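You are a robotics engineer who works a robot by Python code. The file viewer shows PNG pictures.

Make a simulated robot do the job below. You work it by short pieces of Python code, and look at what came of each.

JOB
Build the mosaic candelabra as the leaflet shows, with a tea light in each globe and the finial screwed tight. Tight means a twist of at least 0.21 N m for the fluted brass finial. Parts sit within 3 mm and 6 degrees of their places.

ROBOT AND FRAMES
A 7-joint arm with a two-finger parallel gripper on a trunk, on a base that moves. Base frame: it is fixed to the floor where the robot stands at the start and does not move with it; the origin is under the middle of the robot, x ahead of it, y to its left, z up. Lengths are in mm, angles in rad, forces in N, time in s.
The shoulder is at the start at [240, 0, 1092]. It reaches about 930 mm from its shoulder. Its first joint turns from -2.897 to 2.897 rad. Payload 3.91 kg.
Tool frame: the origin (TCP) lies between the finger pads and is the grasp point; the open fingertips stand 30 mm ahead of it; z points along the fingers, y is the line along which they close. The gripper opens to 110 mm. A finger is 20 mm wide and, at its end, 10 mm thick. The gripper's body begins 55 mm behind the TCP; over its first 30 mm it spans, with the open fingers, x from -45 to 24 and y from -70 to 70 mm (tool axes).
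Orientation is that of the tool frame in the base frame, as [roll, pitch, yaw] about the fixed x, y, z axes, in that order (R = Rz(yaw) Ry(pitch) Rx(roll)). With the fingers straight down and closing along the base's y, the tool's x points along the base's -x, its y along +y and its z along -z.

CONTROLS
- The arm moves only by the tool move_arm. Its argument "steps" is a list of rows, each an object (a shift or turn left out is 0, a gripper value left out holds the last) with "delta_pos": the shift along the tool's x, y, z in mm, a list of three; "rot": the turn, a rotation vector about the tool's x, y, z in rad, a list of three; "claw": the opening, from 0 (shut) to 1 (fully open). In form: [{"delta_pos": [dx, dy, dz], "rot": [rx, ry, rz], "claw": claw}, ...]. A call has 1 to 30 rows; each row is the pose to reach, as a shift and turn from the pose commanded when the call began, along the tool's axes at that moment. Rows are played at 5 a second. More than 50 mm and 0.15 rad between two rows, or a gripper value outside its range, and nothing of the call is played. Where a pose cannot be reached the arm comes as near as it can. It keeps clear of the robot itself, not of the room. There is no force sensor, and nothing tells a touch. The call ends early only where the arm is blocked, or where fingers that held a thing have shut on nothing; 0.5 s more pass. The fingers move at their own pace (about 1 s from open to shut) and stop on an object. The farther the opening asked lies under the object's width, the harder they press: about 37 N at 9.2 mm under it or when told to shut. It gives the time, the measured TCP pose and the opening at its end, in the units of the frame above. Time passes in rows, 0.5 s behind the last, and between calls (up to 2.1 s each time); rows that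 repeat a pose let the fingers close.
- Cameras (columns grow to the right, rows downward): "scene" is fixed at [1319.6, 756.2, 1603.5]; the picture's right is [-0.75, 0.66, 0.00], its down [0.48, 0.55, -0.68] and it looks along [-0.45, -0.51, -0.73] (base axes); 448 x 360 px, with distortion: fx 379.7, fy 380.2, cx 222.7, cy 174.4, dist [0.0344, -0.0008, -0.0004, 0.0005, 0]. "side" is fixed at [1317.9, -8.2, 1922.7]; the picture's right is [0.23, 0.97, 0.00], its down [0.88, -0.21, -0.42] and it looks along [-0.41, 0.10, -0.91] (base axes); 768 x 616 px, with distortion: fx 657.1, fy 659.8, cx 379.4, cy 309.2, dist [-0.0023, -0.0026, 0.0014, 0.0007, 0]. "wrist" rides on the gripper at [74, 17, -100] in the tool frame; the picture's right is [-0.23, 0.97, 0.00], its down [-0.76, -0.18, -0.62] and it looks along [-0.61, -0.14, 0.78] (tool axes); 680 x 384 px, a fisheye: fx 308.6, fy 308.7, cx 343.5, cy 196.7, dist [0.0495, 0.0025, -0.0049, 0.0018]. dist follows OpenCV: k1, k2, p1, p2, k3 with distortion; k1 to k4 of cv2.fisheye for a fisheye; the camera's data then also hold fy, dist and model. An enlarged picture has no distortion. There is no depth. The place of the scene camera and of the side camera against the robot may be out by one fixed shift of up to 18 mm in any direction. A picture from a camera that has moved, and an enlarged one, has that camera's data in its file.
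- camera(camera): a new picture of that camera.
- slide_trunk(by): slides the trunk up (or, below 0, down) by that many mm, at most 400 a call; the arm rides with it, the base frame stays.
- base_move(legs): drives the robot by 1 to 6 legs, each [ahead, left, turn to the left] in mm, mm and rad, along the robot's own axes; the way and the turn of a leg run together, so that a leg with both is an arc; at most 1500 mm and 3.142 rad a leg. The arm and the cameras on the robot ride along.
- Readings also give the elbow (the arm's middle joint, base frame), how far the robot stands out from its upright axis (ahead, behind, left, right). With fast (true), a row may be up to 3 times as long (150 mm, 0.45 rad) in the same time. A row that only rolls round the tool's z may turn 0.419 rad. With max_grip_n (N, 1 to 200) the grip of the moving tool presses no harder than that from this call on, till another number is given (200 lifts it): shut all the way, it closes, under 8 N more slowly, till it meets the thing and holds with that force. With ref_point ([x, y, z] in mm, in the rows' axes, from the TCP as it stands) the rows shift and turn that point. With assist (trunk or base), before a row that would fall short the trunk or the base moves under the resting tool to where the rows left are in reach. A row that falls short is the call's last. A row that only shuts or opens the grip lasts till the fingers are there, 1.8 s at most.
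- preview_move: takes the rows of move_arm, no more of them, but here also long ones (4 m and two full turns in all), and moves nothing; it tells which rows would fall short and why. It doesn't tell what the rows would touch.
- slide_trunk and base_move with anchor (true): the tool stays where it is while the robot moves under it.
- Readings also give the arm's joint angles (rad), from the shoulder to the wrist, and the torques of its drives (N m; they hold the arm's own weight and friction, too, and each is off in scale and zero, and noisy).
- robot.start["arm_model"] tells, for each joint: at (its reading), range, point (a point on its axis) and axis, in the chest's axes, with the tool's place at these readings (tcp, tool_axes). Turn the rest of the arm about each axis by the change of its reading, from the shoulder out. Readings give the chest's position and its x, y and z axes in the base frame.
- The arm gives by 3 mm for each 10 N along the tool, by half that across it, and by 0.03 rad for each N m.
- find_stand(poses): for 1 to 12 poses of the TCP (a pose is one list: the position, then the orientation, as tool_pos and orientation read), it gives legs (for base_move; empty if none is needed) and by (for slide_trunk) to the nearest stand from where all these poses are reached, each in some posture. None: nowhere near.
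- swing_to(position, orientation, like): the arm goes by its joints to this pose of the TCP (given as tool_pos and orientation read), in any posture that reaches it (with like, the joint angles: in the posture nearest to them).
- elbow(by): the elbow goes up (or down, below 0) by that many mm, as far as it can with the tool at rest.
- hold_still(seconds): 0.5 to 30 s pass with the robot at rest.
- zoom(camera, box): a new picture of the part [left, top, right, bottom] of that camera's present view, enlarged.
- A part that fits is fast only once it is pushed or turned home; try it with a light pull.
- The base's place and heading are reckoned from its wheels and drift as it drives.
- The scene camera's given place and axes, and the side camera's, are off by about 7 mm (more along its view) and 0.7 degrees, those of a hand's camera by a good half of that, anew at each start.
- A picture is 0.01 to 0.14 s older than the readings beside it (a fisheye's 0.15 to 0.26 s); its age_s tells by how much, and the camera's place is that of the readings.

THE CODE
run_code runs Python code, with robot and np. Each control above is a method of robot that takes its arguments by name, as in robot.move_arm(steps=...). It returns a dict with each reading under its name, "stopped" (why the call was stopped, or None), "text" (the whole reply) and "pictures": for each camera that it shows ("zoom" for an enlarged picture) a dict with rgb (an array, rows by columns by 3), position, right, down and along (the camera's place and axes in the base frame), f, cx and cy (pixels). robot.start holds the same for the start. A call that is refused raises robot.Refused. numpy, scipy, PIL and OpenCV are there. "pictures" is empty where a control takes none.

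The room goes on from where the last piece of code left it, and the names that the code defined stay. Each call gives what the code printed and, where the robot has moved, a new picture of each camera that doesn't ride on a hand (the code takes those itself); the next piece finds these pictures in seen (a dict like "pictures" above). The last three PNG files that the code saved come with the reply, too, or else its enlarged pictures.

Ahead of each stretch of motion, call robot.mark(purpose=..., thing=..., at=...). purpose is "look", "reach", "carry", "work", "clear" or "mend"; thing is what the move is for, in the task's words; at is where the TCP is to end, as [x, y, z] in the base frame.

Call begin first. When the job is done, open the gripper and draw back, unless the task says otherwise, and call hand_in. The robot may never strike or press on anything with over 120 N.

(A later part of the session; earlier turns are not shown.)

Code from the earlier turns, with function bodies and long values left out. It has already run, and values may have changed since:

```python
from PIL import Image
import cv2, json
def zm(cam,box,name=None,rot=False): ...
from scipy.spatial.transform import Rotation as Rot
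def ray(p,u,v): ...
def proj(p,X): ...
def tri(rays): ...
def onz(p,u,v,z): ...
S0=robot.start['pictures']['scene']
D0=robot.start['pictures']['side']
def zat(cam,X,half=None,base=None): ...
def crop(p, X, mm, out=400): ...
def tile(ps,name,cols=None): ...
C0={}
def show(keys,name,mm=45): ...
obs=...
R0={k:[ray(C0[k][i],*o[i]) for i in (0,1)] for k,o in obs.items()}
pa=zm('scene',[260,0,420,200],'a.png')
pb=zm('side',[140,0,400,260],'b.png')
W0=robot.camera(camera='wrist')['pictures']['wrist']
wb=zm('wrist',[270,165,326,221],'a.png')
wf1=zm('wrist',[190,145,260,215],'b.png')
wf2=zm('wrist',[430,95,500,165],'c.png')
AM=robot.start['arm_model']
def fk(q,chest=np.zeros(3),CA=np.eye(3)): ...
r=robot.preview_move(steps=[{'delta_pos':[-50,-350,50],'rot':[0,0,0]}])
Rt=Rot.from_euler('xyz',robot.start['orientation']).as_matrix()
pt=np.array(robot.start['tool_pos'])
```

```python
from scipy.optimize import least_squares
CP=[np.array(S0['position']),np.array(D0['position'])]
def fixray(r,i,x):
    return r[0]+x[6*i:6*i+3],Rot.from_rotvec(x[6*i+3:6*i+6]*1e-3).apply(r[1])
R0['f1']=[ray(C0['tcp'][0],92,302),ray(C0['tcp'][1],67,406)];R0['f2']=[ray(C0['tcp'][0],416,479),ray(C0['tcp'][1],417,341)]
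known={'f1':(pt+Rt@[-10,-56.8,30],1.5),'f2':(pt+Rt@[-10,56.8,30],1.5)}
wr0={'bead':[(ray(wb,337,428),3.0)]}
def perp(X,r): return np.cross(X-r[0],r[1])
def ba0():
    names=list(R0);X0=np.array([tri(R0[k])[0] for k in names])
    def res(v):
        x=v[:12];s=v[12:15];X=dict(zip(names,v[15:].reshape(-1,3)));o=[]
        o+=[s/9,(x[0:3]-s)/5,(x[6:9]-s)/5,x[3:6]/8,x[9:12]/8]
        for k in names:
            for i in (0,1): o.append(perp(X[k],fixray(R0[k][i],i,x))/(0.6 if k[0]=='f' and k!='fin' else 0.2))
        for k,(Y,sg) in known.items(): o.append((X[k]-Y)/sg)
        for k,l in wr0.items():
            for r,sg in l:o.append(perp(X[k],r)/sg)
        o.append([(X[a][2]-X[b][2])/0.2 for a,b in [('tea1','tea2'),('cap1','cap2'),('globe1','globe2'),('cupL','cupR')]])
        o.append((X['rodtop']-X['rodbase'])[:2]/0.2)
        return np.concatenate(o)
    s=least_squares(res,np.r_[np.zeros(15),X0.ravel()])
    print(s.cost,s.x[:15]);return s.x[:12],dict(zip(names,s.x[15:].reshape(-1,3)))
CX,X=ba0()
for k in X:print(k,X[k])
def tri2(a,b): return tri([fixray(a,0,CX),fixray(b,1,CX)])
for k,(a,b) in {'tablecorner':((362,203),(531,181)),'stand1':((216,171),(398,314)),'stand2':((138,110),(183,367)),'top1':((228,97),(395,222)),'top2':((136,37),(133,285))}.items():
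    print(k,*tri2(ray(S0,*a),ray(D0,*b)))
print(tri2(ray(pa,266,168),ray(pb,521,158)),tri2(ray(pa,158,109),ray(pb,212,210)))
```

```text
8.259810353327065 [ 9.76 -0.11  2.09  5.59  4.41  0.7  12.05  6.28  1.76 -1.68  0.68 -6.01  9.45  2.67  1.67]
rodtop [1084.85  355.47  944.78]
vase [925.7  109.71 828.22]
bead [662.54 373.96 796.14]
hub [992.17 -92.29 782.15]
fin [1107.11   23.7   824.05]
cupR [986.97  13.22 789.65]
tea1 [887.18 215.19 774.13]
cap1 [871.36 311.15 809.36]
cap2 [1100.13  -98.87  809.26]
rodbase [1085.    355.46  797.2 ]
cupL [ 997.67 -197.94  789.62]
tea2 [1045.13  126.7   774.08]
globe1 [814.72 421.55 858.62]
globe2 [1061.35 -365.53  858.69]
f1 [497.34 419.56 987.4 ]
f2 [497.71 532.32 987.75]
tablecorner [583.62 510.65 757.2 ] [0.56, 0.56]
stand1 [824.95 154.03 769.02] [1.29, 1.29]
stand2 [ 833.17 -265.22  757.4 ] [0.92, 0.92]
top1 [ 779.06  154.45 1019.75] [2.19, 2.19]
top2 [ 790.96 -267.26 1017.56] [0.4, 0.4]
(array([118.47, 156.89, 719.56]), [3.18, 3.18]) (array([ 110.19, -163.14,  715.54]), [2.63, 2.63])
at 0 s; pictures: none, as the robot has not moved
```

```python
RD=np.diag([-1.,1,-1])
def Rz(a): return Rot.from_euler('z',a).as_matrix()
def RY(deg): return Rz(np.radians(deg))@RD
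cmdP=np.array([487.5,477.0,1017.7]);cmdR=RD.copy()
def row(P,R,claw=None):
    d={'delta_pos':[float(v) for v in cmdR.T@(np.array(P)-cmdP)],'rot':[float(v) for v in Rot.from_matrix(cmdR.T@R).as_rotvec()]}
    if claw is not None:d['claw']=float(claw)
    return d
def pv(way,st=(0,0,0,0)):
    B=Rz(st[3]);o=np.array(st[:3],float)
    return robot.preview_move(steps=[row(B.T@(np.array(w[:3])-o),B.T@RY(w[3])) for w in way])['text']
for st in [(380,0,70,0),(380,100,70,0),(300,100,70,0),(300,200,70,0),(250,150,70,0),(330,0,70,0.4),(300,0,70,0.5)]:
    print(st)
    print('  vase',pv([(1000,330,1050,0),(926,110,950,0),(926,110,848,0),(926,110,1040,0),(1085,355,1050,0),(1085,355,890,0)],st))
    print('  bead',pv([(1085,355,1050,0),(663,374,950,0),(663,374,795,0)],st))
    print('  far',pv([(1085,355,1050,0),(992,-92,900,0),(992,-92,790,0),(1107,24,800,0),(1100,-99,820,0),(1061,-365,875,0)],st))
```

```text
(380, 0, 70, 0)
  vase would fall short: row 1, 2, 3, 4, 5, 6 (row 1: the arm would meet the robot's body; short by 113.0 mm and 0.0 rad; another posture of the arm reaches the last pose; with assist the robot looks for a place from which the rows are in reach)
  bead would fall short: row 1, 2, 3 (row 1: the arm would meet the robot's body; short by 121.0 mm and 0.0 rad; another posture of the arm reaches the last pose; with assist the robot looks for a place from which the rows are in reach)
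  far would fall short: row 1, 2, 3, 4, 5, 6 (row 1: the arm would meet the robot's body; short by 121.0 mm and 0.0 rad; another posture of the arm reaches the last pose; with assist the robot looks for a place from which the rows are in reach)
(380, 100, 70, 0)
  vase would fall short: row 1, 2, 3, 4, 5, 6 (row 1: the arm would meet the robot's body; short by 207.0 mm and 0.0 rad; another posture of the arm reaches the last pose; with assist the robot looks for a place from which the rows are in reach)
  bead would fall short: row 1, 2, 3 (row 1: the arm would meet the robot's body; short by 224.0 mm and 0.0 rad; the last pose is in reach with the trunk moved by -50.0 mm; with assist the robot looks for a place from which the rows are in reach)
  far would fall short: row 1, 2, 3, 4, 5, 6 (row 1: the arm would meet the robot's body; short by 224.0 mm and 0.0 rad; another posture of the arm reaches the last pose; with assist the robot looks for a place from which the rows are in reach)
(300, 100, 70, 0)
  vase would fall short: row 1, 2, 3, 4, 5, 6 (row 1: the arm would meet the robot's body; short by 243.0 mm and 0.0 rad; another posture of the arm reaches the last pose; with assist the robot looks for a place from which the rows are in reach)
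  bead would fall short: row 1, 2, 3 (row 1: the arm would meet the robot's body; short by 269.0 mm and 0.0 rad; another posture of the arm reaches the last pose; with assist the robot looks for a place from which the rows are in reach)
  far would fall short: row 1, 2, 3, 4, 5, 6 (row 1: the arm would meet the robot's body; short by 269.0 mm and 0.0 rad; another posture of the arm reaches the last pose; with assist the robot looks for a place from which the rows are in reach)
(300, 200, 70, 0)
  vase would fall short: row 1, 2, 3, 4, 5, 6 (row 1: the arm would meet the robot's body; short by 331.0 mm and 0.0 rad; another posture of the arm reaches the last pose; with assist the robot looks for a place from which the rows are in reach)
  bead would fall short: row 1, 2, 3 (row 1: the arm would meet the robot's body; short by 353.0 mm and 0.0 rad; the last pose is in reach with the trunk moved by 50.0 mm; with assist the robot looks for a place from which the rows are in reach)
  far would fall short: row 1, 2, 3, 4, 5, 6 (row 1: the arm would meet the robot's body; short by 353.0 mm and 0.0 rad; no clear posture reaches the last pose from here; it does with the base 200.0 mm ahead and 0.0 to the left; with assist the robot looks for a place from which the rows are in reach)
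(250, 150, 70, 0)
  vase would fall short: row 1, 2, 3, 4, 5, 6 (row 1: the arm would meet the robot's body; short by 313.0 mm and 0.0 rad; another posture of the arm reaches the last pose; with assist the robot looks for a place from which the rows are in reach)
  bead would fall short: row 1, 2, 3 (row 1: the arm would meet the robot's body; short by 342.0 mm and 0.0 rad; another posture of the arm reaches the last pose; with assist the robot looks for a place from which the rows are in reach)
  far would fall short: row 1, 2, 3, 4, 5, 6 (row 1: the arm would meet the robot's body; short by 342.0 mm and 0.0 rad; no clear posture reaches the last pose from here; it does with the base 200.0 mm ahead and 0.0 to the left; with assist the robot looks for a place from which the rows are in reach)
(330, 0, 70, 0.4)
  vase would fall short: row 1, 2, 3, 4, 5, 6 (row 1: the arm would meet the robot's body; short by 393.0 mm and 0.314 rad; another posture of the arm reaches the last pose; with assist the robot looks for a place from which the rows are in reach)
  bead would fall short: row 1, 2, 3 (row 1: the arm would meet the robot's body; short by 444.0 mm and 0.314 rad; another posture of the arm reaches the last pose; with assist the robot looks for a place from which the rows are in reach)
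  far would fall short: row 1, 2, 3, 4, 5, 6 (row 1: the arm would meet the robot's body; short by 444.0 mm and 0.314 rad; another posture of the arm reaches the last pose; with assist the robot looks for a place from which the rows are in reach)
(300, 0, 70, 0.5)
  vase would fall short: row 1, 2, 3, 4, 5, 6 (row 1: the arm would meet the robot's body; short by 482.0 mm and 0.401 rad; another posture of the arm reaches the last pose; with assist the robot looks for a place from which the rows are in reach)
  bead would fall short: row 1, 2, 3 (row 1: the arm would meet the robot's body; short by 541.0 mm and 0.419 rad; another posture of the arm reaches the last pose; with assist the robot looks for a place from which the rows are in reach)
  far would fall short: row 1, 2, 3, 4, 5, 6 (row 1: the arm would meet the robot's body; short by 541.0 mm and 0.419 rad; no clear posture reaches the last pose from here; it does with the base 0.0 mm ahead and -100.0 to the left; it does with the tool turned by [-0.244, -0.454, 0.0] rad about the base axes; with assist the robot looks for a place from which the rows are in reach)
at 0 s; pictures: scene, side
```

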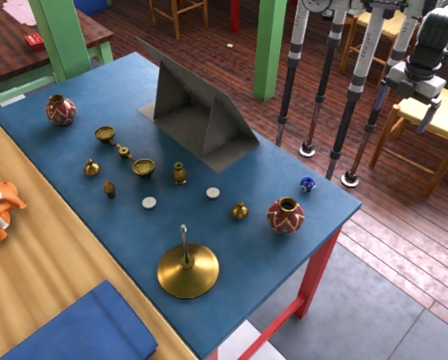

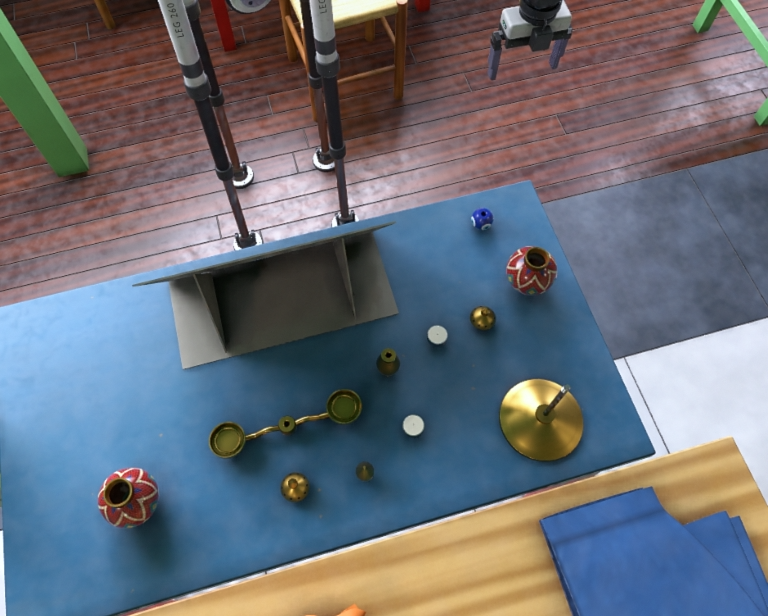

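```python
import re
def pvs(way,st=(0,0,0,0)):
    t=pv(way,st);return t.replace('would fall short: ','').replace('; with assist the robot looks for a place from which the rows are in reach','')
for d in [(300,0,0),(0,-300,0),(0,0,-300),(0,0,300),(-200,0,0),(300,-150,0),(300,-300,0),(200,-300,-200),(100,-300,-300),(400,-400,0)]:
    print(d,pvs([tuple(cmdP+d)+(0,)]))
print(pvs([(750,400,1000,0),(850,0,1000,0),(500,0,1000,0)]))
print(pvs([(750,400,1000,0),(850,0,1000,0),(850,0,800,0),(450,0,800,0)]))
print(pvs([(750,400,1000,0),(850,0,1000,0),(850,0,720,0),(450,0,720,0)]))
print(pvs([(750,400,1000,0),(850,0,1000,0),(850,0,900,0),(450,0,900,0)]))
zm('scene',[270,0,448,60],'a.png');zm('side',[140,0,400,60],'b.png')
```

```text
(300, 0, 0) row 1 (row 1: the arm is stretched; short by 16.0 mm and 0.0 rad; no clear posture reaches the last pose from here; it does with the base 100.0 mm ahead and 0.0 to the left; it does with the tool turned by [0.524, 0.0, 0.0] rad about the base axes)
(0, -300, 0) row 1 (row 1: the arm would meet the robot's body; short by 224.0 mm and 0.0 rad; another posture of the arm reaches the last pose)
(0, 0, -300) every row is in reach
(0, 0, 300) row 1 (row 1: the arm would meet the robot's body; short by 125.0 mm and 0.0 rad; no clear posture reaches the last pose from here; it does with the tool turned by [0.262, 0.0, 0.0] rad about the base axes)
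(-200, 0, 0) row 1 (row 1: the arm would meet the robot's body; short by 123.0 mm and 0.0 rad; another posture of the arm reaches the last pose)
(300, -150, 0) row 1 (row 1: the arm would meet the robot's body; short by 192.0 mm and 0.0 rad; another posture of the arm reaches the last pose)
(300, -300, 0) row 1 (row 1: the arm would meet the robot's body; short by 335.0 mm and 0.0 rad; another posture of the arm reaches the last pose)
(200, -300, -200) row 1 (row 1: the arm would meet the robot's body; short by 324.0 mm and 0.0 rad; another posture of the arm reaches the last pose)
(100, -300, -300) row 1 (row 1: the arm would meet the robot's body; short by 338.0 mm and 0.0 rad; another posture of the arm reaches the last pose)
(400, -400, 0) row 1 (row 1: the arm would meet the robot's body; short by 476.0 mm and 0.0 rad; another posture of the arm reaches the last pose)
row 2, 3 (row 2: joint 2, 7 at its end (1 is at the shoulder); short by 332.0 mm and 0.0 rad; another posture of the arm reaches the last pose)
row 2, 3, 4 (row 2: joint 2, 7 at its end (1 is at the shoulder); short by 332.0 mm and 0.0 rad; the last pose is in reach with the trunk moved by -300.0 mm)
row 2, 3, 4 (row 2: joint 2, 7 at its end (1 is at the shoulder); short by 332.0 mm and 0.0 rad; the last pose is in reach with the trunk moved by 50.0 mm)
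row 2, 3, 4 (row 2: joint 2, 7 at its end (1 is at the shoulder); short by 332.0 mm and 0.0 rad; the last pose is in reach with the trunk moved by -200.0 mm)
at 0 s; pictures: scene, side, a.png, b.png
```

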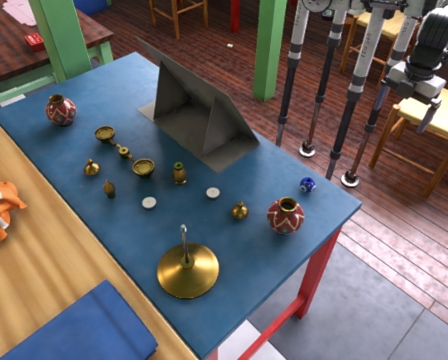

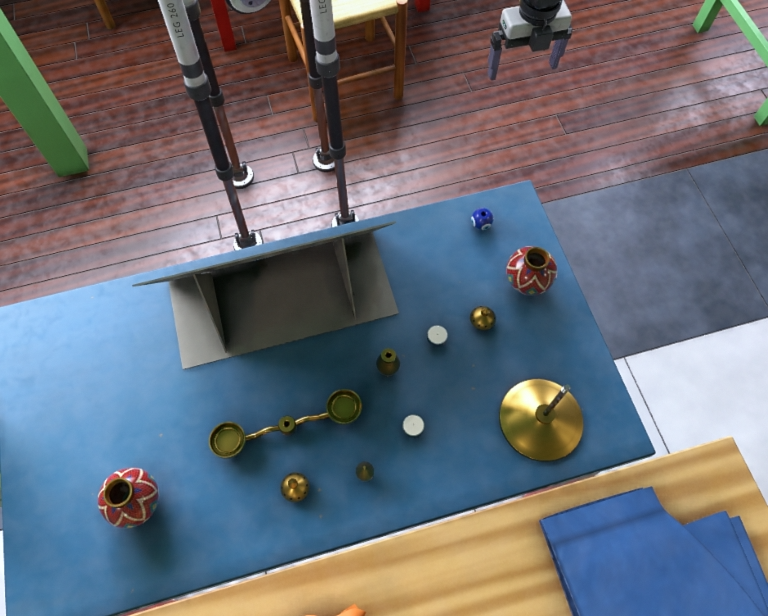

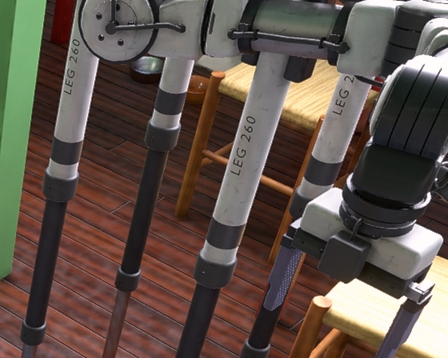

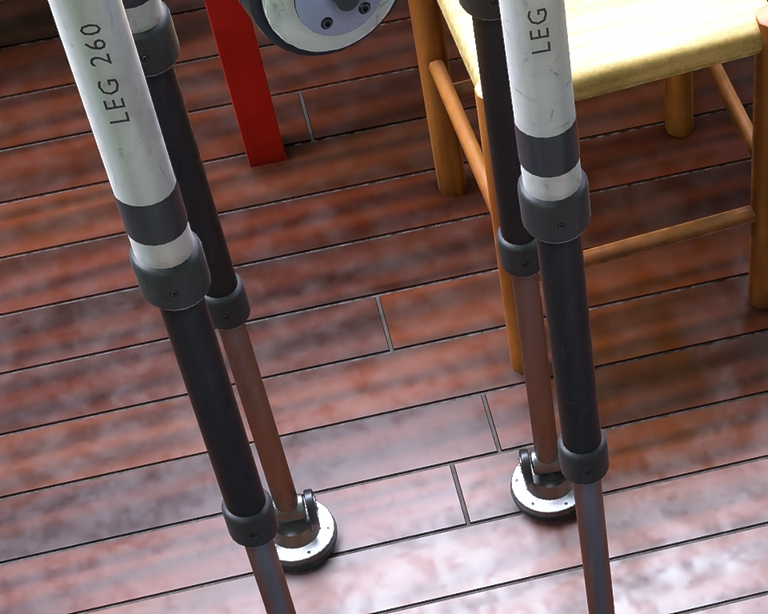

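```python
def RY(az): return Rz(np.radians(az-180))@RD   # az: direction of tool +x (hand camera side)
def stand(sx,sy,deg,dz=70):
    a=np.radians(deg);return (sx-240*np.cos(a),sy-240*np.sin(a),dz,a)
for s in [(570,50,25),(560,50,30),(560,20,30),(550,50,35)]:
    st=stand(*s);print(s,np.array(st))
    w=[(820,590,1070,160),(1000,400,1050,120),(926,110,950,90),(926,110,848,90),(926,110,1000,90),(1085,355,1050,90),(1085,355,890,90),(1085,355,1000,90)]
    print('  vase',pvs(w,st))
    print('  bead',pvs(w+[(663,374,950,90),(663,374,795,90),(663,374,950,90),(1085,355,1000,90)],st))
    print('  far',pvs(w+[(992,-92,900,93),(992,-92,790,93),(1107,24,800,90),(1100,-99,820,90),(1061,-365,875,90),(1085,250,1100,90)],st))
```

```text
(570, 50, 25) [352.49 -51.43  70.     0.44]
  vase every row is in reach
  bead every row is in reach
  far every row is in reach
(560, 50, 30) [352.15 -70.    70.     0.52]
  vase every row is in reach
  bead every row is in reach
  far every row is in reach
(560, 20, 30) [ 352.15 -100.     70.      0.52]
  vase every row is in reach
  bead every row is in reach
  far every row is in reach
(550, 50, 35) [353.4  -87.66  70.     0.61]
  vase every row is in reach
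  bead every row is in reach
  far every row is in reach
at 0 s; pictures: scene, side
```

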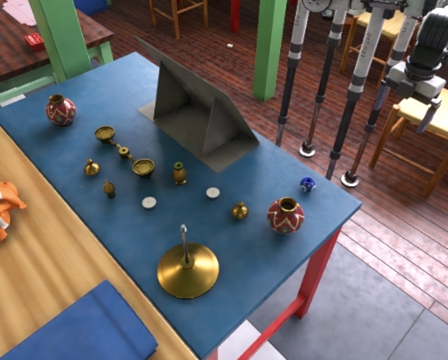

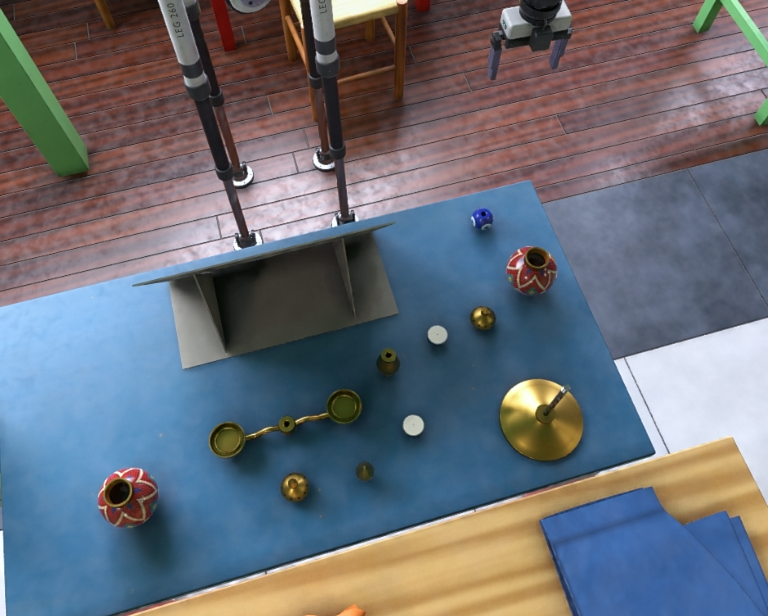

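```python
psi=np.radians(28);goal=np.array([348,-62,0.])
v=Rz(-psi/2)@goal/np.sinc(psi/2/np.pi)
for f in (0.25,0.35,0.45,0.55):
    a=psi*f;o=Rz(a/2)@v*f*np.sinc(a/2/np.pi)+[0,0,70]
    L=np.array([[779,154,1020],[690,150,762],[791,-267,1018],[700,-270,762]])
    print(f,proj(W0,(L-o)@Rz(a)).round().tolist())
robot.mark(purpose='reach',thing='brass vase spacer',at=[926,110,848])
r=robot.slide_trunk(by=70);print(r['text'])
f=0.42
r=robot.base_move(legs=[[float(v[0]*f),float(v[1]*f),float(psi*f)]]);print(r['text'])
W1=robot.camera(camera='wrist')['pictures']['wrist'];Image.fromarray(W1['rgb']).save('w.png')
```

```text
0.25 [[128.0, 327.0], [164.0, 176.0], [5.0, 305.0], [41.0, 199.0]]
0.35 [[108.0, 316.0], [151.0, 166.0], [-13.0, 291.0], [28.0, 185.0]]
0.45 [[88.0, 305.0], [138.0, 155.0], [-30.0, 275.0], [15.0, 170.0]]
0.55 [[68.0, 292.0], [125.0, 144.0], [-47.0, 259.0], [3.0, 154.0]]
t: 1.5
tool_pos: [487.1, 477.0, 1087.1]
orientation: [-3.141, 0.001, -3.139]
grip_width: 110.0
joint angles: [-1.895, 1.682, 1.349, 1.599, 1.45, 1.787, -2.873]
joint torques: [1.59, 23.3, -10.74, -1.73, -0.03, 0.46, 0.19]
elbow: [158.3, 350.0, 1210.7]
trunk travel left (down, up): [-677.0, 5.0]
robot x, y, heading: [-0.9, 2.5, -0.003]
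stands out: [533.0, 340.0, 547.0, 340.0]
chest position: [140.2, 0.6, 1163.3]
chest axes: [[1.0, 0.0, -0.0001], [0.0, 1.0, -0.0001], [0.0001, 0.0001, 1.0]]
t: 3.2
tool_pos: [524.6, 516.6, 1089.7]
orientation: [-3.141, 0.0, -2.936]
grip_width: 110.0
joint angles: [-1.895, 1.684, 1.349, 1.599, 1.449, 1.789, -2.873]
joint torques: [1.62, 22.63, -10.59, -2.0, 0.21, 0.35, 0.16]
elbow: [230.9, 324.7, 1211.9]
trunk travel left (down, up): [-678.0, 4.0]
robot x, y, heading: [144.7, -47.0, 0.202]
stands out: [533.0, 340.0, 546.0, 340.0]
chest position: [280.4, -19.7, 1163.0]
chest axes: [[0.9793, 0.2026, -0.0003], [-0.2026, 0.9793, 0.0001], [0.0003, -0.0001, 1.0]]
at 3 s; pictures: scene, side, w.png
```

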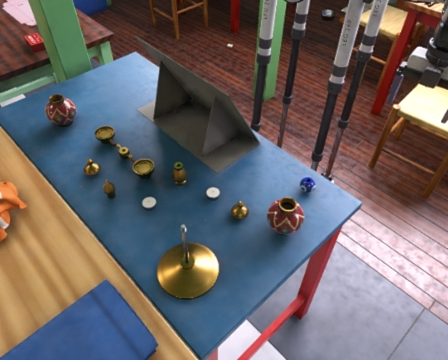

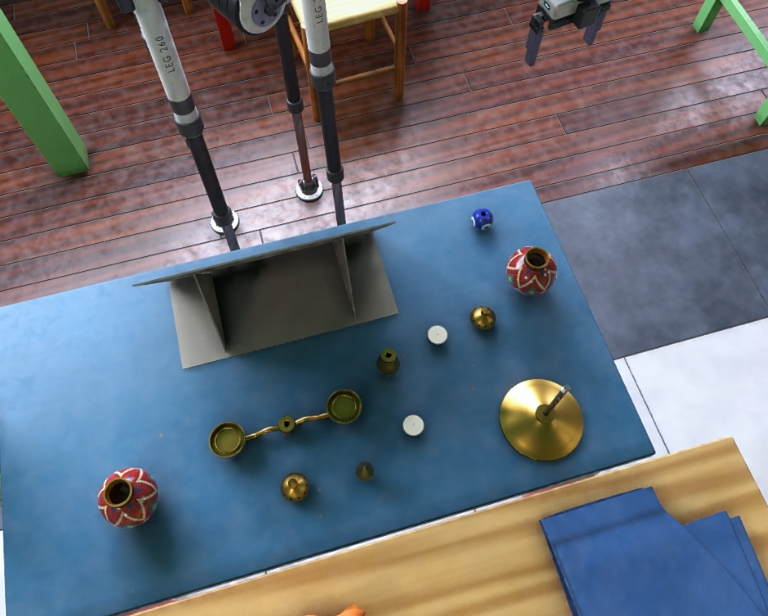

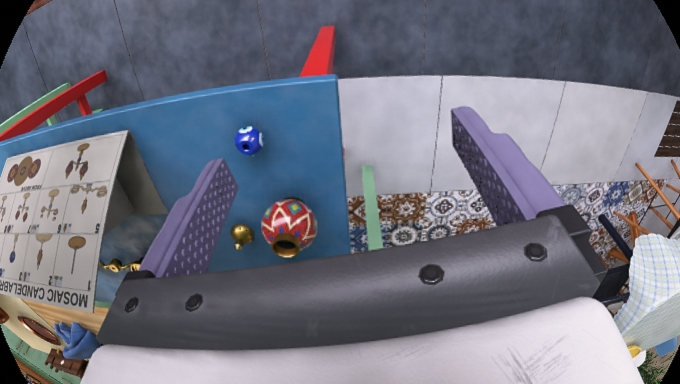

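```python
L1=zm('wrist',[25,230,100,300],'a.png',True)
L2=zm('wrist',[40,178,112,240],'b.png',True)
L3=zm('wrist',[50,130,125,190],'c.png',True)
```

```text
at 3 s; pictures: a.png, b.png, c.png
```

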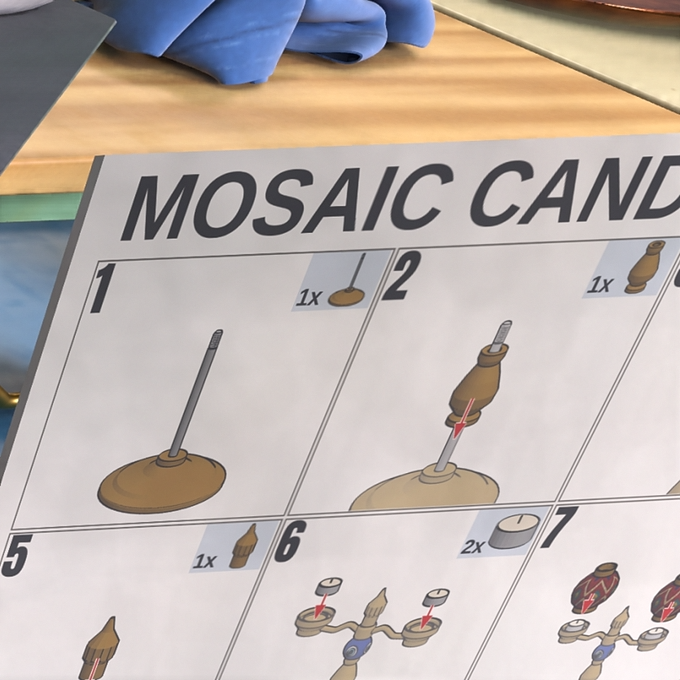

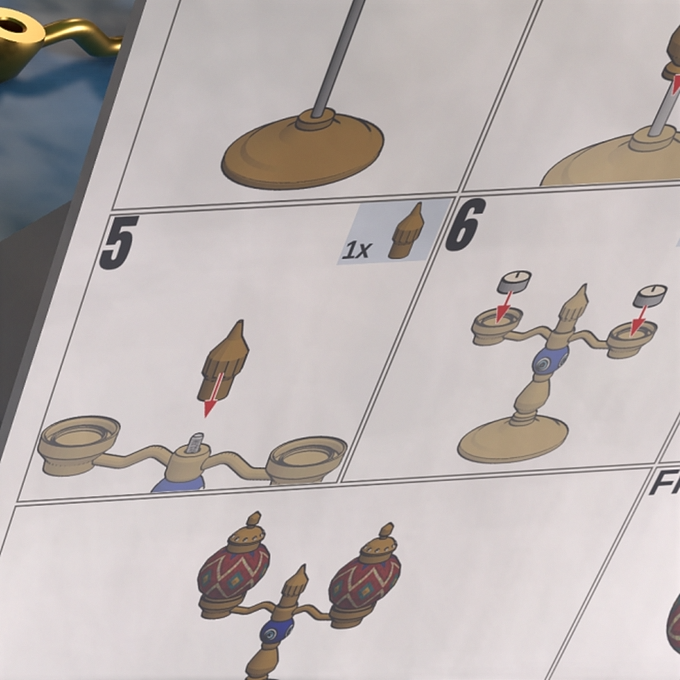

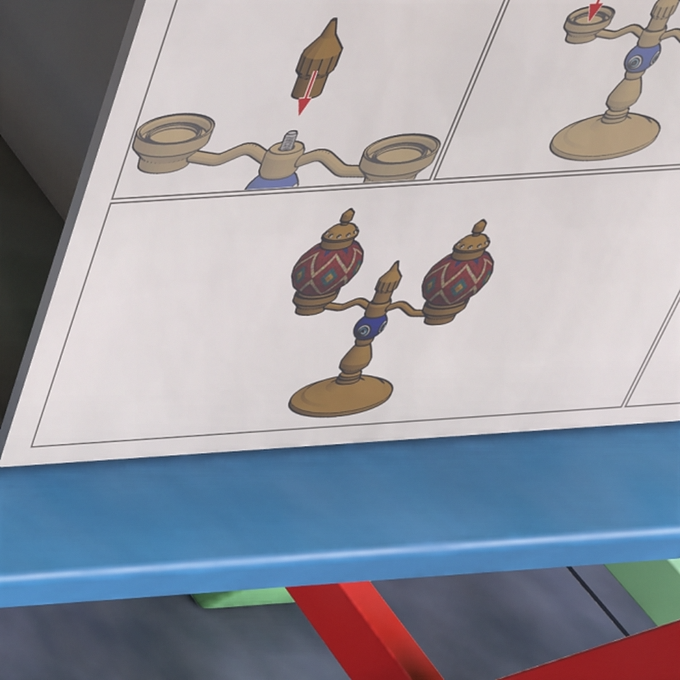

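```python
L4=zm('wrist',[2,145,50,193],'a.png',True)
L5=zm('wrist',[56,138,102,184],'b.png',True)
L6=zm('wrist',[0,235,55,280],'c.png',True)
```

```text
at 3 s; pictures: a.png, b.png, c.png
```

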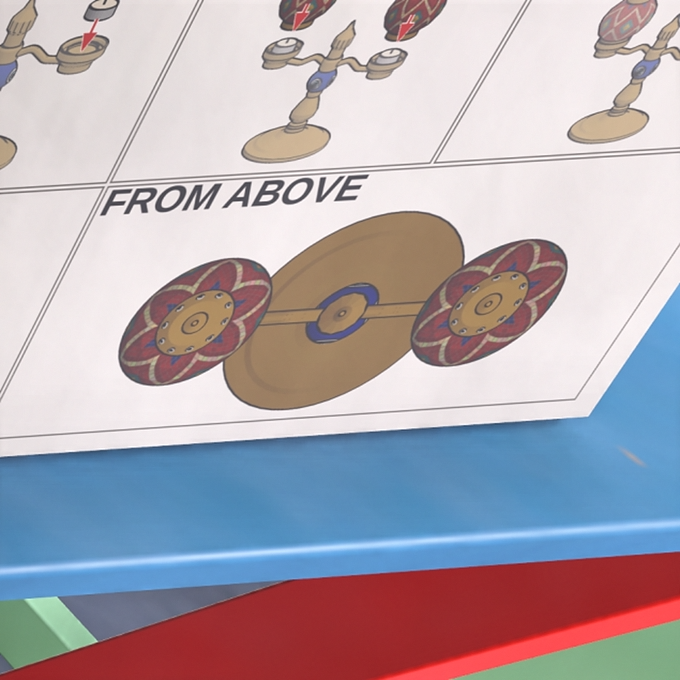

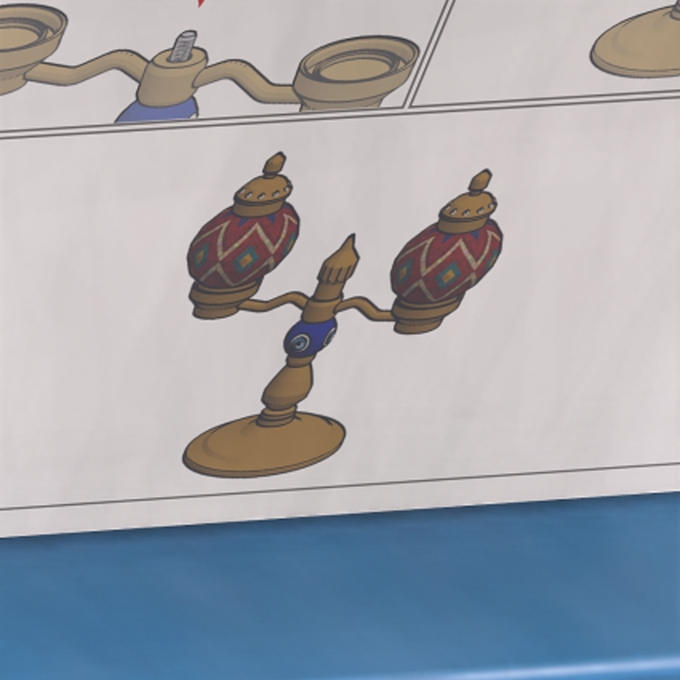

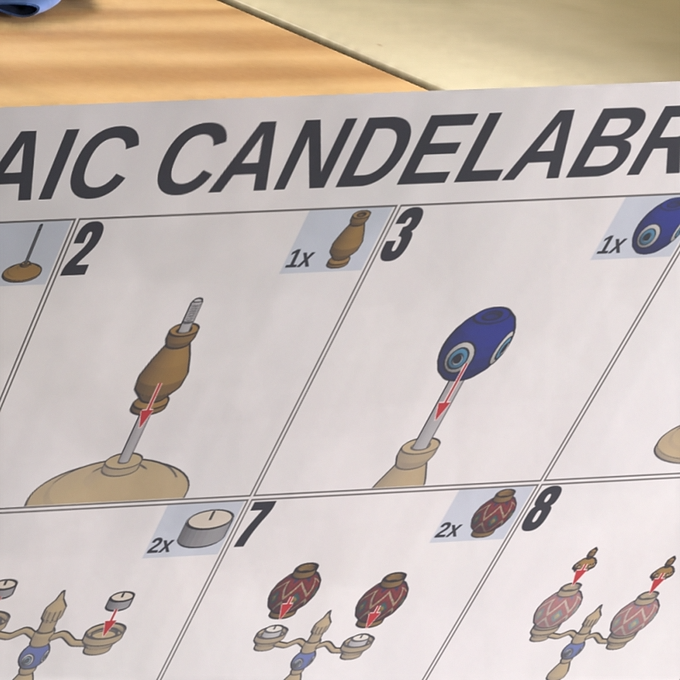

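```python
robot.mark(purpose='reach',thing='brass vase spacer',at=[926,110,848])
g=1-f
r=robot.base_move(legs=[[float(v[0]*g),float(v[1]*g),float(psi*g)]]);print(r['text']);last=r
W2=robot.camera(camera='wrist')['pictures']['wrist'];Image.fromarray(W2['rgb']).save('w.png')
np.set_printoptions(precision=4);print({k:v for k,v in W2.items() if k!='rgb'});np.set_printoptions(precision=2)
```

```text
t: 5.2
tool_pos: [560.9, 581.4, 1088.2]
orientation: [-3.141, 0.0, -2.659]
grip_width: 110.0
joint angles: [-1.895, 1.684, 1.349, 1.599, 1.449, 1.789, -2.873]
joint torques: [1.06, 23.33, -10.72, -1.56, 0.1, 0.33, 0.16]
elbow: [327.1, 320.6, 1212.2]
trunk travel left (down, up): [-678.0, 4.0]
robot x, y, heading: [350.9, -66.2, 0.479]
stands out: [533.0, 340.0, 547.0, 340.0]
chest position: [473.3, -1.6, 1163.4]
chest axes: [[0.8871, 0.4616, -0.0002], [-0.4616, 0.8871, 0.0], [0.0002, 0.0001, 1.0]]
{'position': array([ 486.7,  565.1, 1187.8]), 'right': array([-0.249 ,  0.9685, -0.0013]), 'down': array([0.7583, 0.1958, 0.6218]), 'along': array([ 0.6025,  0.1538, -0.7831]), 'f': 308.6, 'cx': 343.5, 'cy': 196.7, 'fy': 308.7, 'dist': array([ 0.0495,  0.0025, -0.0049,  0.0018]), 'model': 'fisheye', 'age_s': 0.177}
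at 5 s; pictures: scene, side, w.png
```

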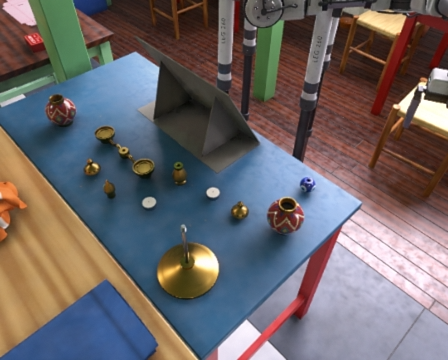

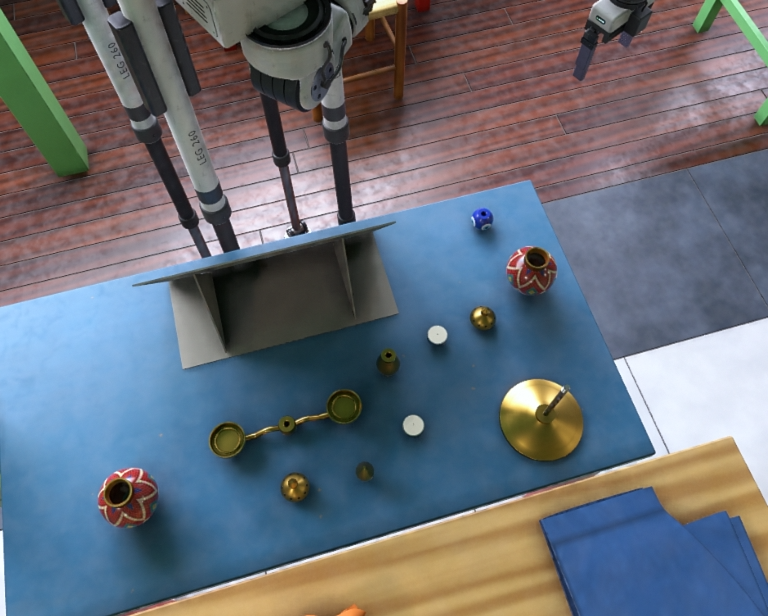

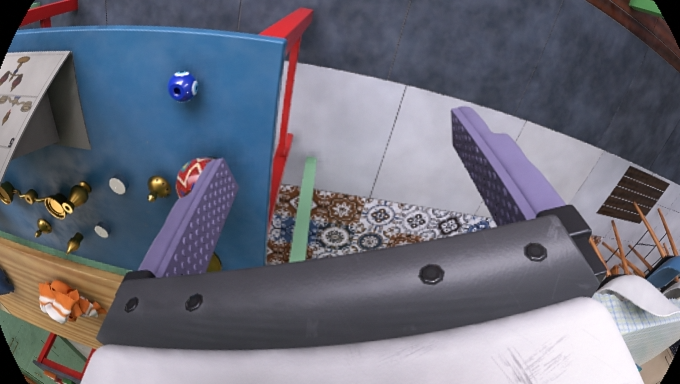

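```python
cmdP=np.array(last['tool_pos'],float);cmdR=RY(180+np.degrees(0.4805))
VIEWS=[]
def rd(r): return np.array(r['tool_pos'],float),Rot.from_euler('xyz',r['orientation']).as_matrix()
def newview():
    W=robot.camera(camera='wrist')['pictures']['wrist']
    V={'W':W,'r':{k:v for k,v in last.items() if k!='pictures'},'cmd':(cmdP.copy(),cmdR.copy()),'crops':{},'obs':{}}
    VIEWS.append(V);Image.fromarray(W['rgb']).save('w.png');return V
def wz(V,Y,mm):
    W=V['W'];u,v=proj(W,Y)[0];d=np.linalg.norm(np.array(Y)-W['position'])
    h=max(28,mm*330/d*1.1)
    return zm('wrist',[int(max(0,u-h)),int(max(0,v-h)),int(min(680,u+h)),int(min(384,v+h))])
def ticks(im):
    im=im.copy()
    for t in range(0,im.shape[0],50):
        for s in range(0,im.shape[1],50): cv2.circle(im,(s,t),1,(255,255,255),-1)
    return im
def look(V,keys,name='a.png',mm=30,out=300,cols=4):
    ims=[]
    for k in keys:
        c=crop(wz(V,X[k],mm),X[k],mm,out);V['crops'][k]=c
        im=c['rgb'].copy();cv2.putText(im,k,(4,14),0,0.5,(255,255,255),1);ims.append(im)
    tile(ims,name,min(cols,len(ims)))
V=newview()
look(V,['bead','cap1','tea1','tea2','vase','fin','cap2','hub'])
```

```text
at 5 s; pictures: w.png, a.png
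```

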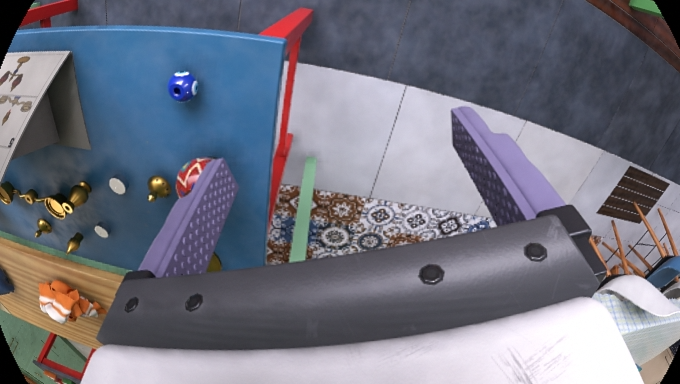

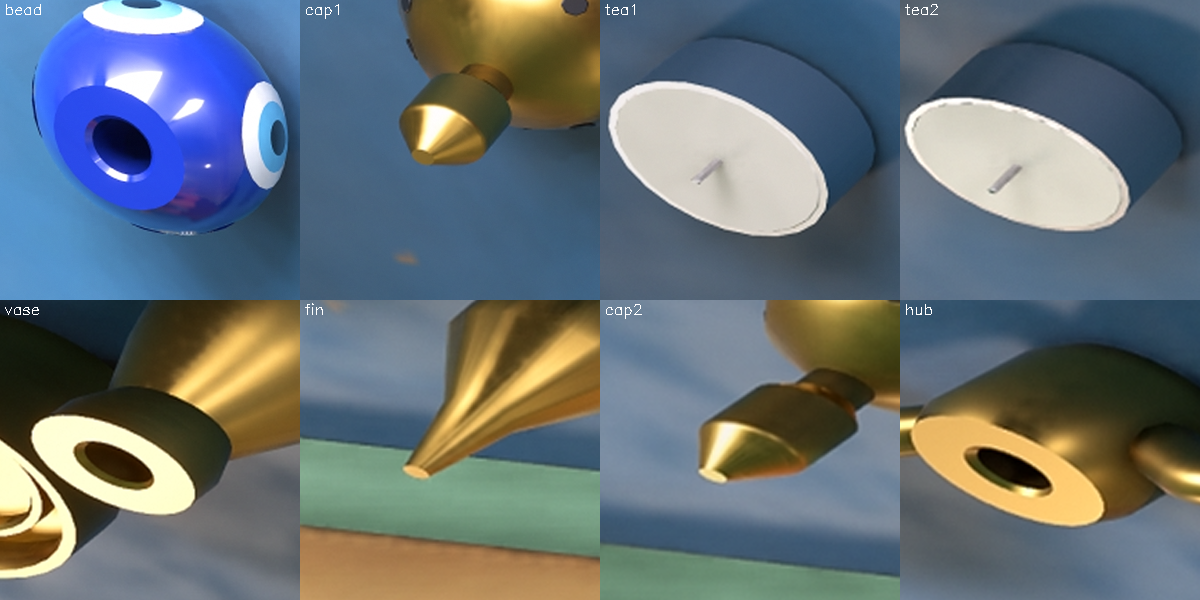

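```python
def addobs(V,d):
    for k,uv in d.items(): V['obs'][k]=ray(V['crops'][k],*uv)
addobs(V,{'bead':(118.5,148),'cap1':(123,157),'tea1':(118,162),'tea2':(117,167),'vase':(114,165),'fin':(117.5,171),'cap2':(113,176),'hub':(108.5,171)})
def camR(W): 
    M=np.stack([W['right'],W['down'],W['along']],1);u,_,vt=np.linalg.svd(M);return u@vt
for W,r_ in [(W0,robot.start),(W2,last)]:
    p_,R_=rd(r_);print(R_.T@(W['position']-p_),(R_.T@camR(W)).T.round(4).tolist())
from scipy.interpolate import PchipInterpolator,CubicSpline
from scipy.spatial.transform import Slerp
def azof(R): return np.degrees(np.arctan2(R[1,0],R[0,0]))
claw=1.0
def plan(way,R=None,vmax=42,acc=14,rad=40,turn=None,rspan=(0,1),claw_to=None,cspan=(0,0.8),vend=None):
    """polyline with rounded corners, eased; turn: signed degrees about base z (else shortest)"""
    P=[cmdP]+[np.array(w,float) for w in way];Q=[P[0]]
    for i in range(1,len(P)-1):
        a,b,c=P[i-1],P[i],P[i+1];la,lc=np.linalg.norm(a-b),np.linalg.norm(c-b)
        ri=rad[i-1] if np.ndim(rad) else rad
        ra=min(ri,la*(0.5 if i>1 else 0.98));rc=min(ri,lc*(0.5 if i<len(P)-2 else 0.98))
        A=b+(a-b)/la*ra;C=b+(c-b)/lc*rc
        Q+=[(1-t)**2*A+2*t*(1-t)*b+t*t*C for t in np.linspace(0,1,21)]
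    Q.append(P[-1]);Q=np.array(Q);s=np.r_[0,np.cumsum(np.linalg.norm(np.diff(Q,axis=0),axis=1))];L=s[-1]
    R=cmdR if R is None else R
    if turn is None: turn=(azof(R)-azof(cmdR)+180)%360-180
    tz=np.radians(turn);rest=Rot.from_matrix(R@(Rz(tz)@cmdR).T).as_rotvec()
    ang=abs(tz)+np.linalg.norm(rest)
    ss=np.linspace(0,L,2001);mid=(ss[1:]+ss[:-1])/2
    sm=lambda u:(lambda w:0.5*w+0.5*w*w*(3-2*w))(np.clip((u-rspan[0])/(rspan[1]-rspan[0]),0,1))
    dr=np.diff(sm(ss/L))*ang/np.diff(ss)
    vv=np.minimum.reduce([np.full_like(mid,vmax),np.sqrt(2*acc*mid),np.sqrt(2*(vend or acc)*(L-mid)),0.135/np.maximum(dr,1e-9)])
    tt=np.r_[0,np.cumsum(np.diff(ss)/vv)];n=int(np.ceil(tt[-1]))
    out=[]
    for t in np.linspace(0,tt[-1],n+1)[1:]:
        si=np.interp(t,tt,ss);u=sm(si/L)
        c=None if claw_to is None else claw+(claw_to-claw)*np.clip((si/L-cspan[0])/(cspan[1]-cspan[0]),0,1)
        out.append((np.array([np.interp(si,s,Q[:,j]) for j in range(3)]),Rot.from_rotvec(rest*u).as_matrix()@Rz(tz*u)@cmdR,c))
    return out
LOG=[]
def play(tr,quiet=False,**kw):
    global cmdP,cmdR,last,claw
    for i in range(0,len(tr),30):
        ch=tr[i:i+30]
        r=robot.move_arm(steps=[row(*c) for c in ch],**kw);last=r
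        cmdP,cmdR=np.array(ch[-1][0],float),ch[-1][1]
        for c in ch:
            if c[2] is not None: claw=c[2]
        LOG.append((cmdP.copy(),cmdR.copy(),{k:v for k,v in r.items() if k!='pictures'}))
        if r['stopped'] or 'short' in r['text']:
            print(r['text']);raise RuntimeError('stopped')
    if not quiet: stat()
    return r
def stat():
    p_,R_=rd(last)
    print('t',last['t'],'cmd',cmdP,'az %.1f'%azof(cmdR),'err',p_-cmdP,'rot(mrad)',Rot.from_matrix(R_@cmdR.T).as_rotvec()*1e3,'grip',last['grip_width'],'\n  q',last['joint angles'],'tau',last['joint torques'],'elbow',last['elbow'],'chest',last['chest position'])
def chk(tr):
    k=max(1,int(np.ceil(len(tr)/30)));t=tr[::-1][::k][::-1]
    return robot.preview_move(steps=[row(c[0],c[1]) for c in t])['text']
tr=plan([(860,560,1075),(955,250,985)],RY(100),rad=200,claw_to=0.55)
print(len(tr),chk(tr))
```

```text
[ 73.45  18.83 -99.88] [[-0.2275, 0.9738, -0.0008], [-0.7612, -0.1783, -0.6236], [-0.6074, -0.1413, 0.7818]]
[ 73.29  19.94 -99.61] [[-0.2289, 0.9734, 0.0007], [-0.7625, -0.1788, -0.6217], [-0.6051, -0.1429, 0.7832]]
19 every row is in reach
at 5 s; pictures: scene, side
```

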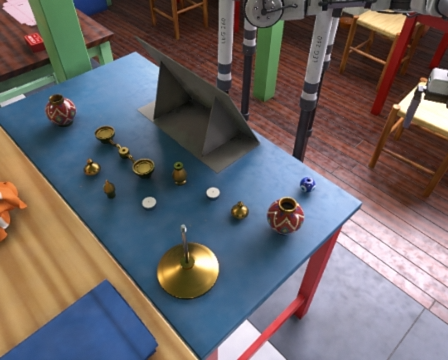

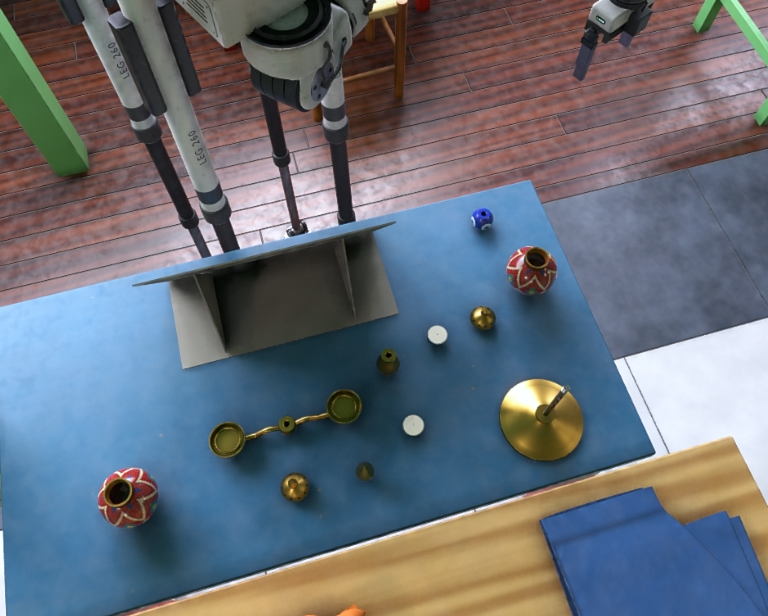

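```python
robot.mark(purpose='reach',thing='brass vase spacer',at=[926,105,848])
play(tr)
V=newview()
for k in X: print(k,proj(V['W'],X[k])[0].round(),end=';')
look(V,['tea1','tea2','vase','fin','cap2','hub','cupR','rodtop'])
```

```text
t 9.3 cmd [955. 250. 985.] az 100.0 err [-0.9  1.3 -0.1] rot(mrad) [ 0.62 -3.54 -1.33] grip 59.9 
  q [-1.014, 1.637, 1.539, 2.012, 1.499, 1.569, -2.262] tau [0.77, 18.7, -10.45, -1.29, 0.21, 0.2, 0.3] elbow [624.0, 398.9, 1187.5] chest [473.5, -1.6, 1162.9]
rodtop [607. -43.];vase [324. 210.];bead [60.  7.];hub [378. 282.];fin [468. 250.];cupR [376. 242.];tea1 [282. 102.];cap1 [242.  17.];cap2 [444. 293.];rodbase [487. -41.];cupL [380. 317.];tea2 [424. 165.];globe1 [ 128. -100.];globe2 [408. 378.];f1 [-158.   79.];f2 [820. 396.];
at 9 s; pictures: scene, side, w.png, a.png
```

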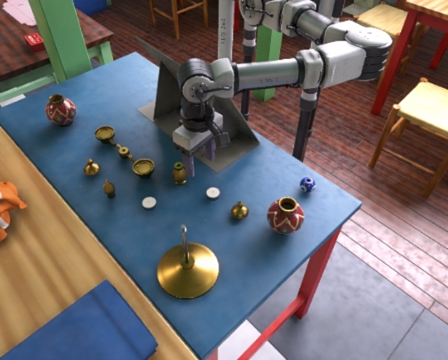

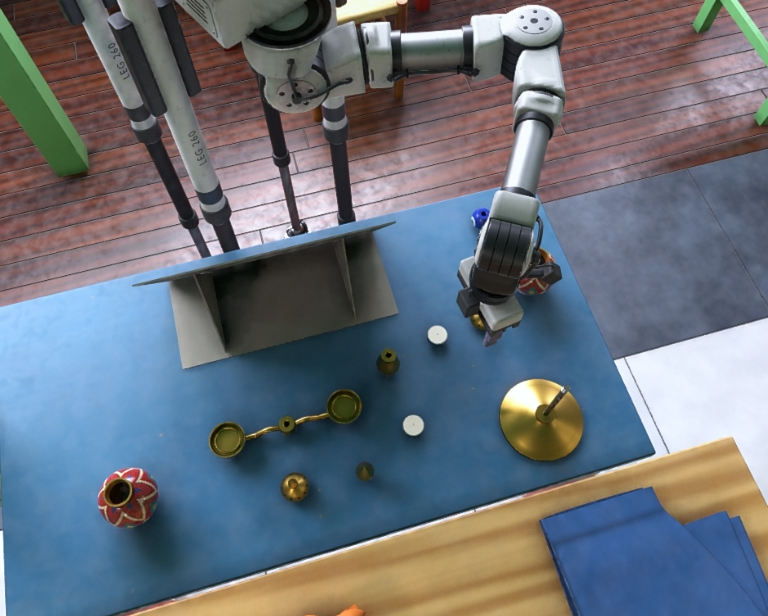

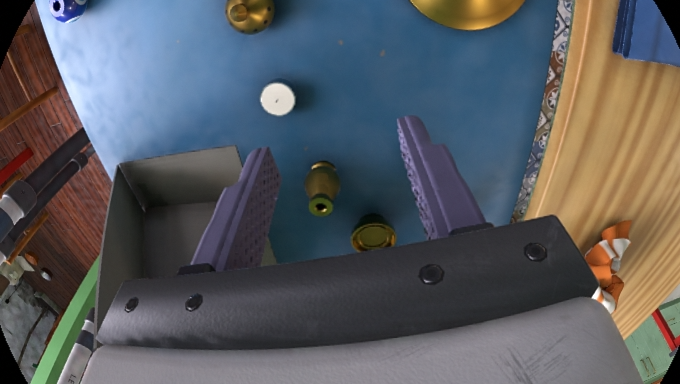

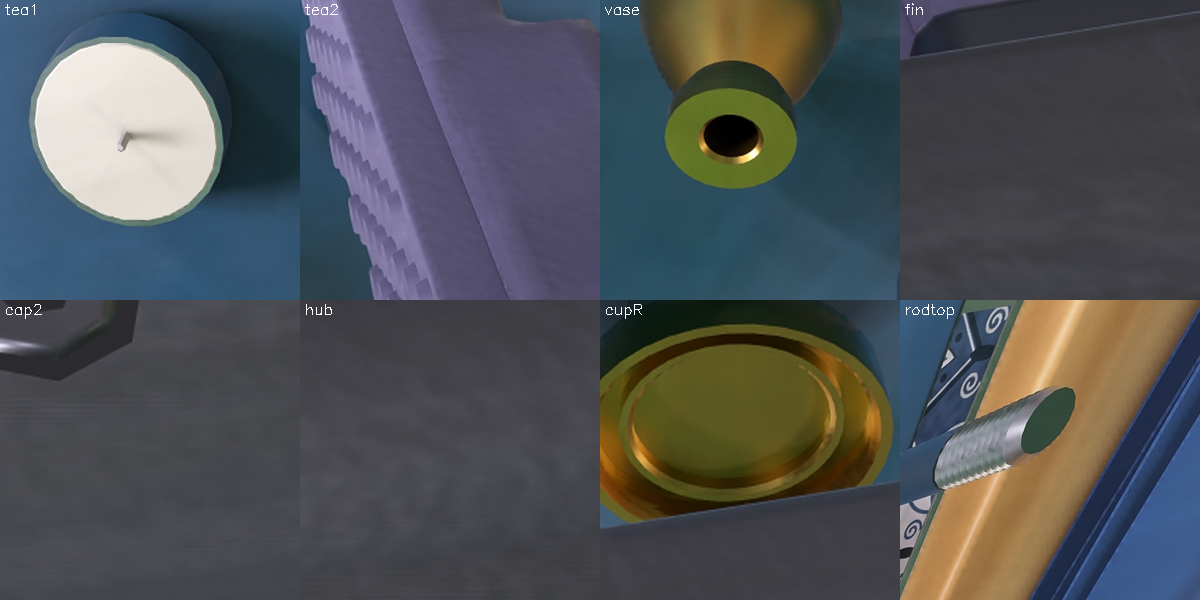

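```python
addobs(V,{'tea1':(126.5,132),'vase':(131,138),'rodtop':(148.5,120.5)})
look(V,['cap1','bead'])
p_,R_=rd(last);T=p_+R_@[0,0,20]
fc=[crop(zat(c,T),T,55,600) for c in ('scene','side')];tile(fc,'b.png')
wf=[crop(wz(V,p_+R_@[0,s*31,30],20),p_+R_@[0,s*31,30],20,500) for s in (-1,1)];tile(wf,'c.png')
```

```text
at 9 s; pictures: a.png, b.png, c.png
```

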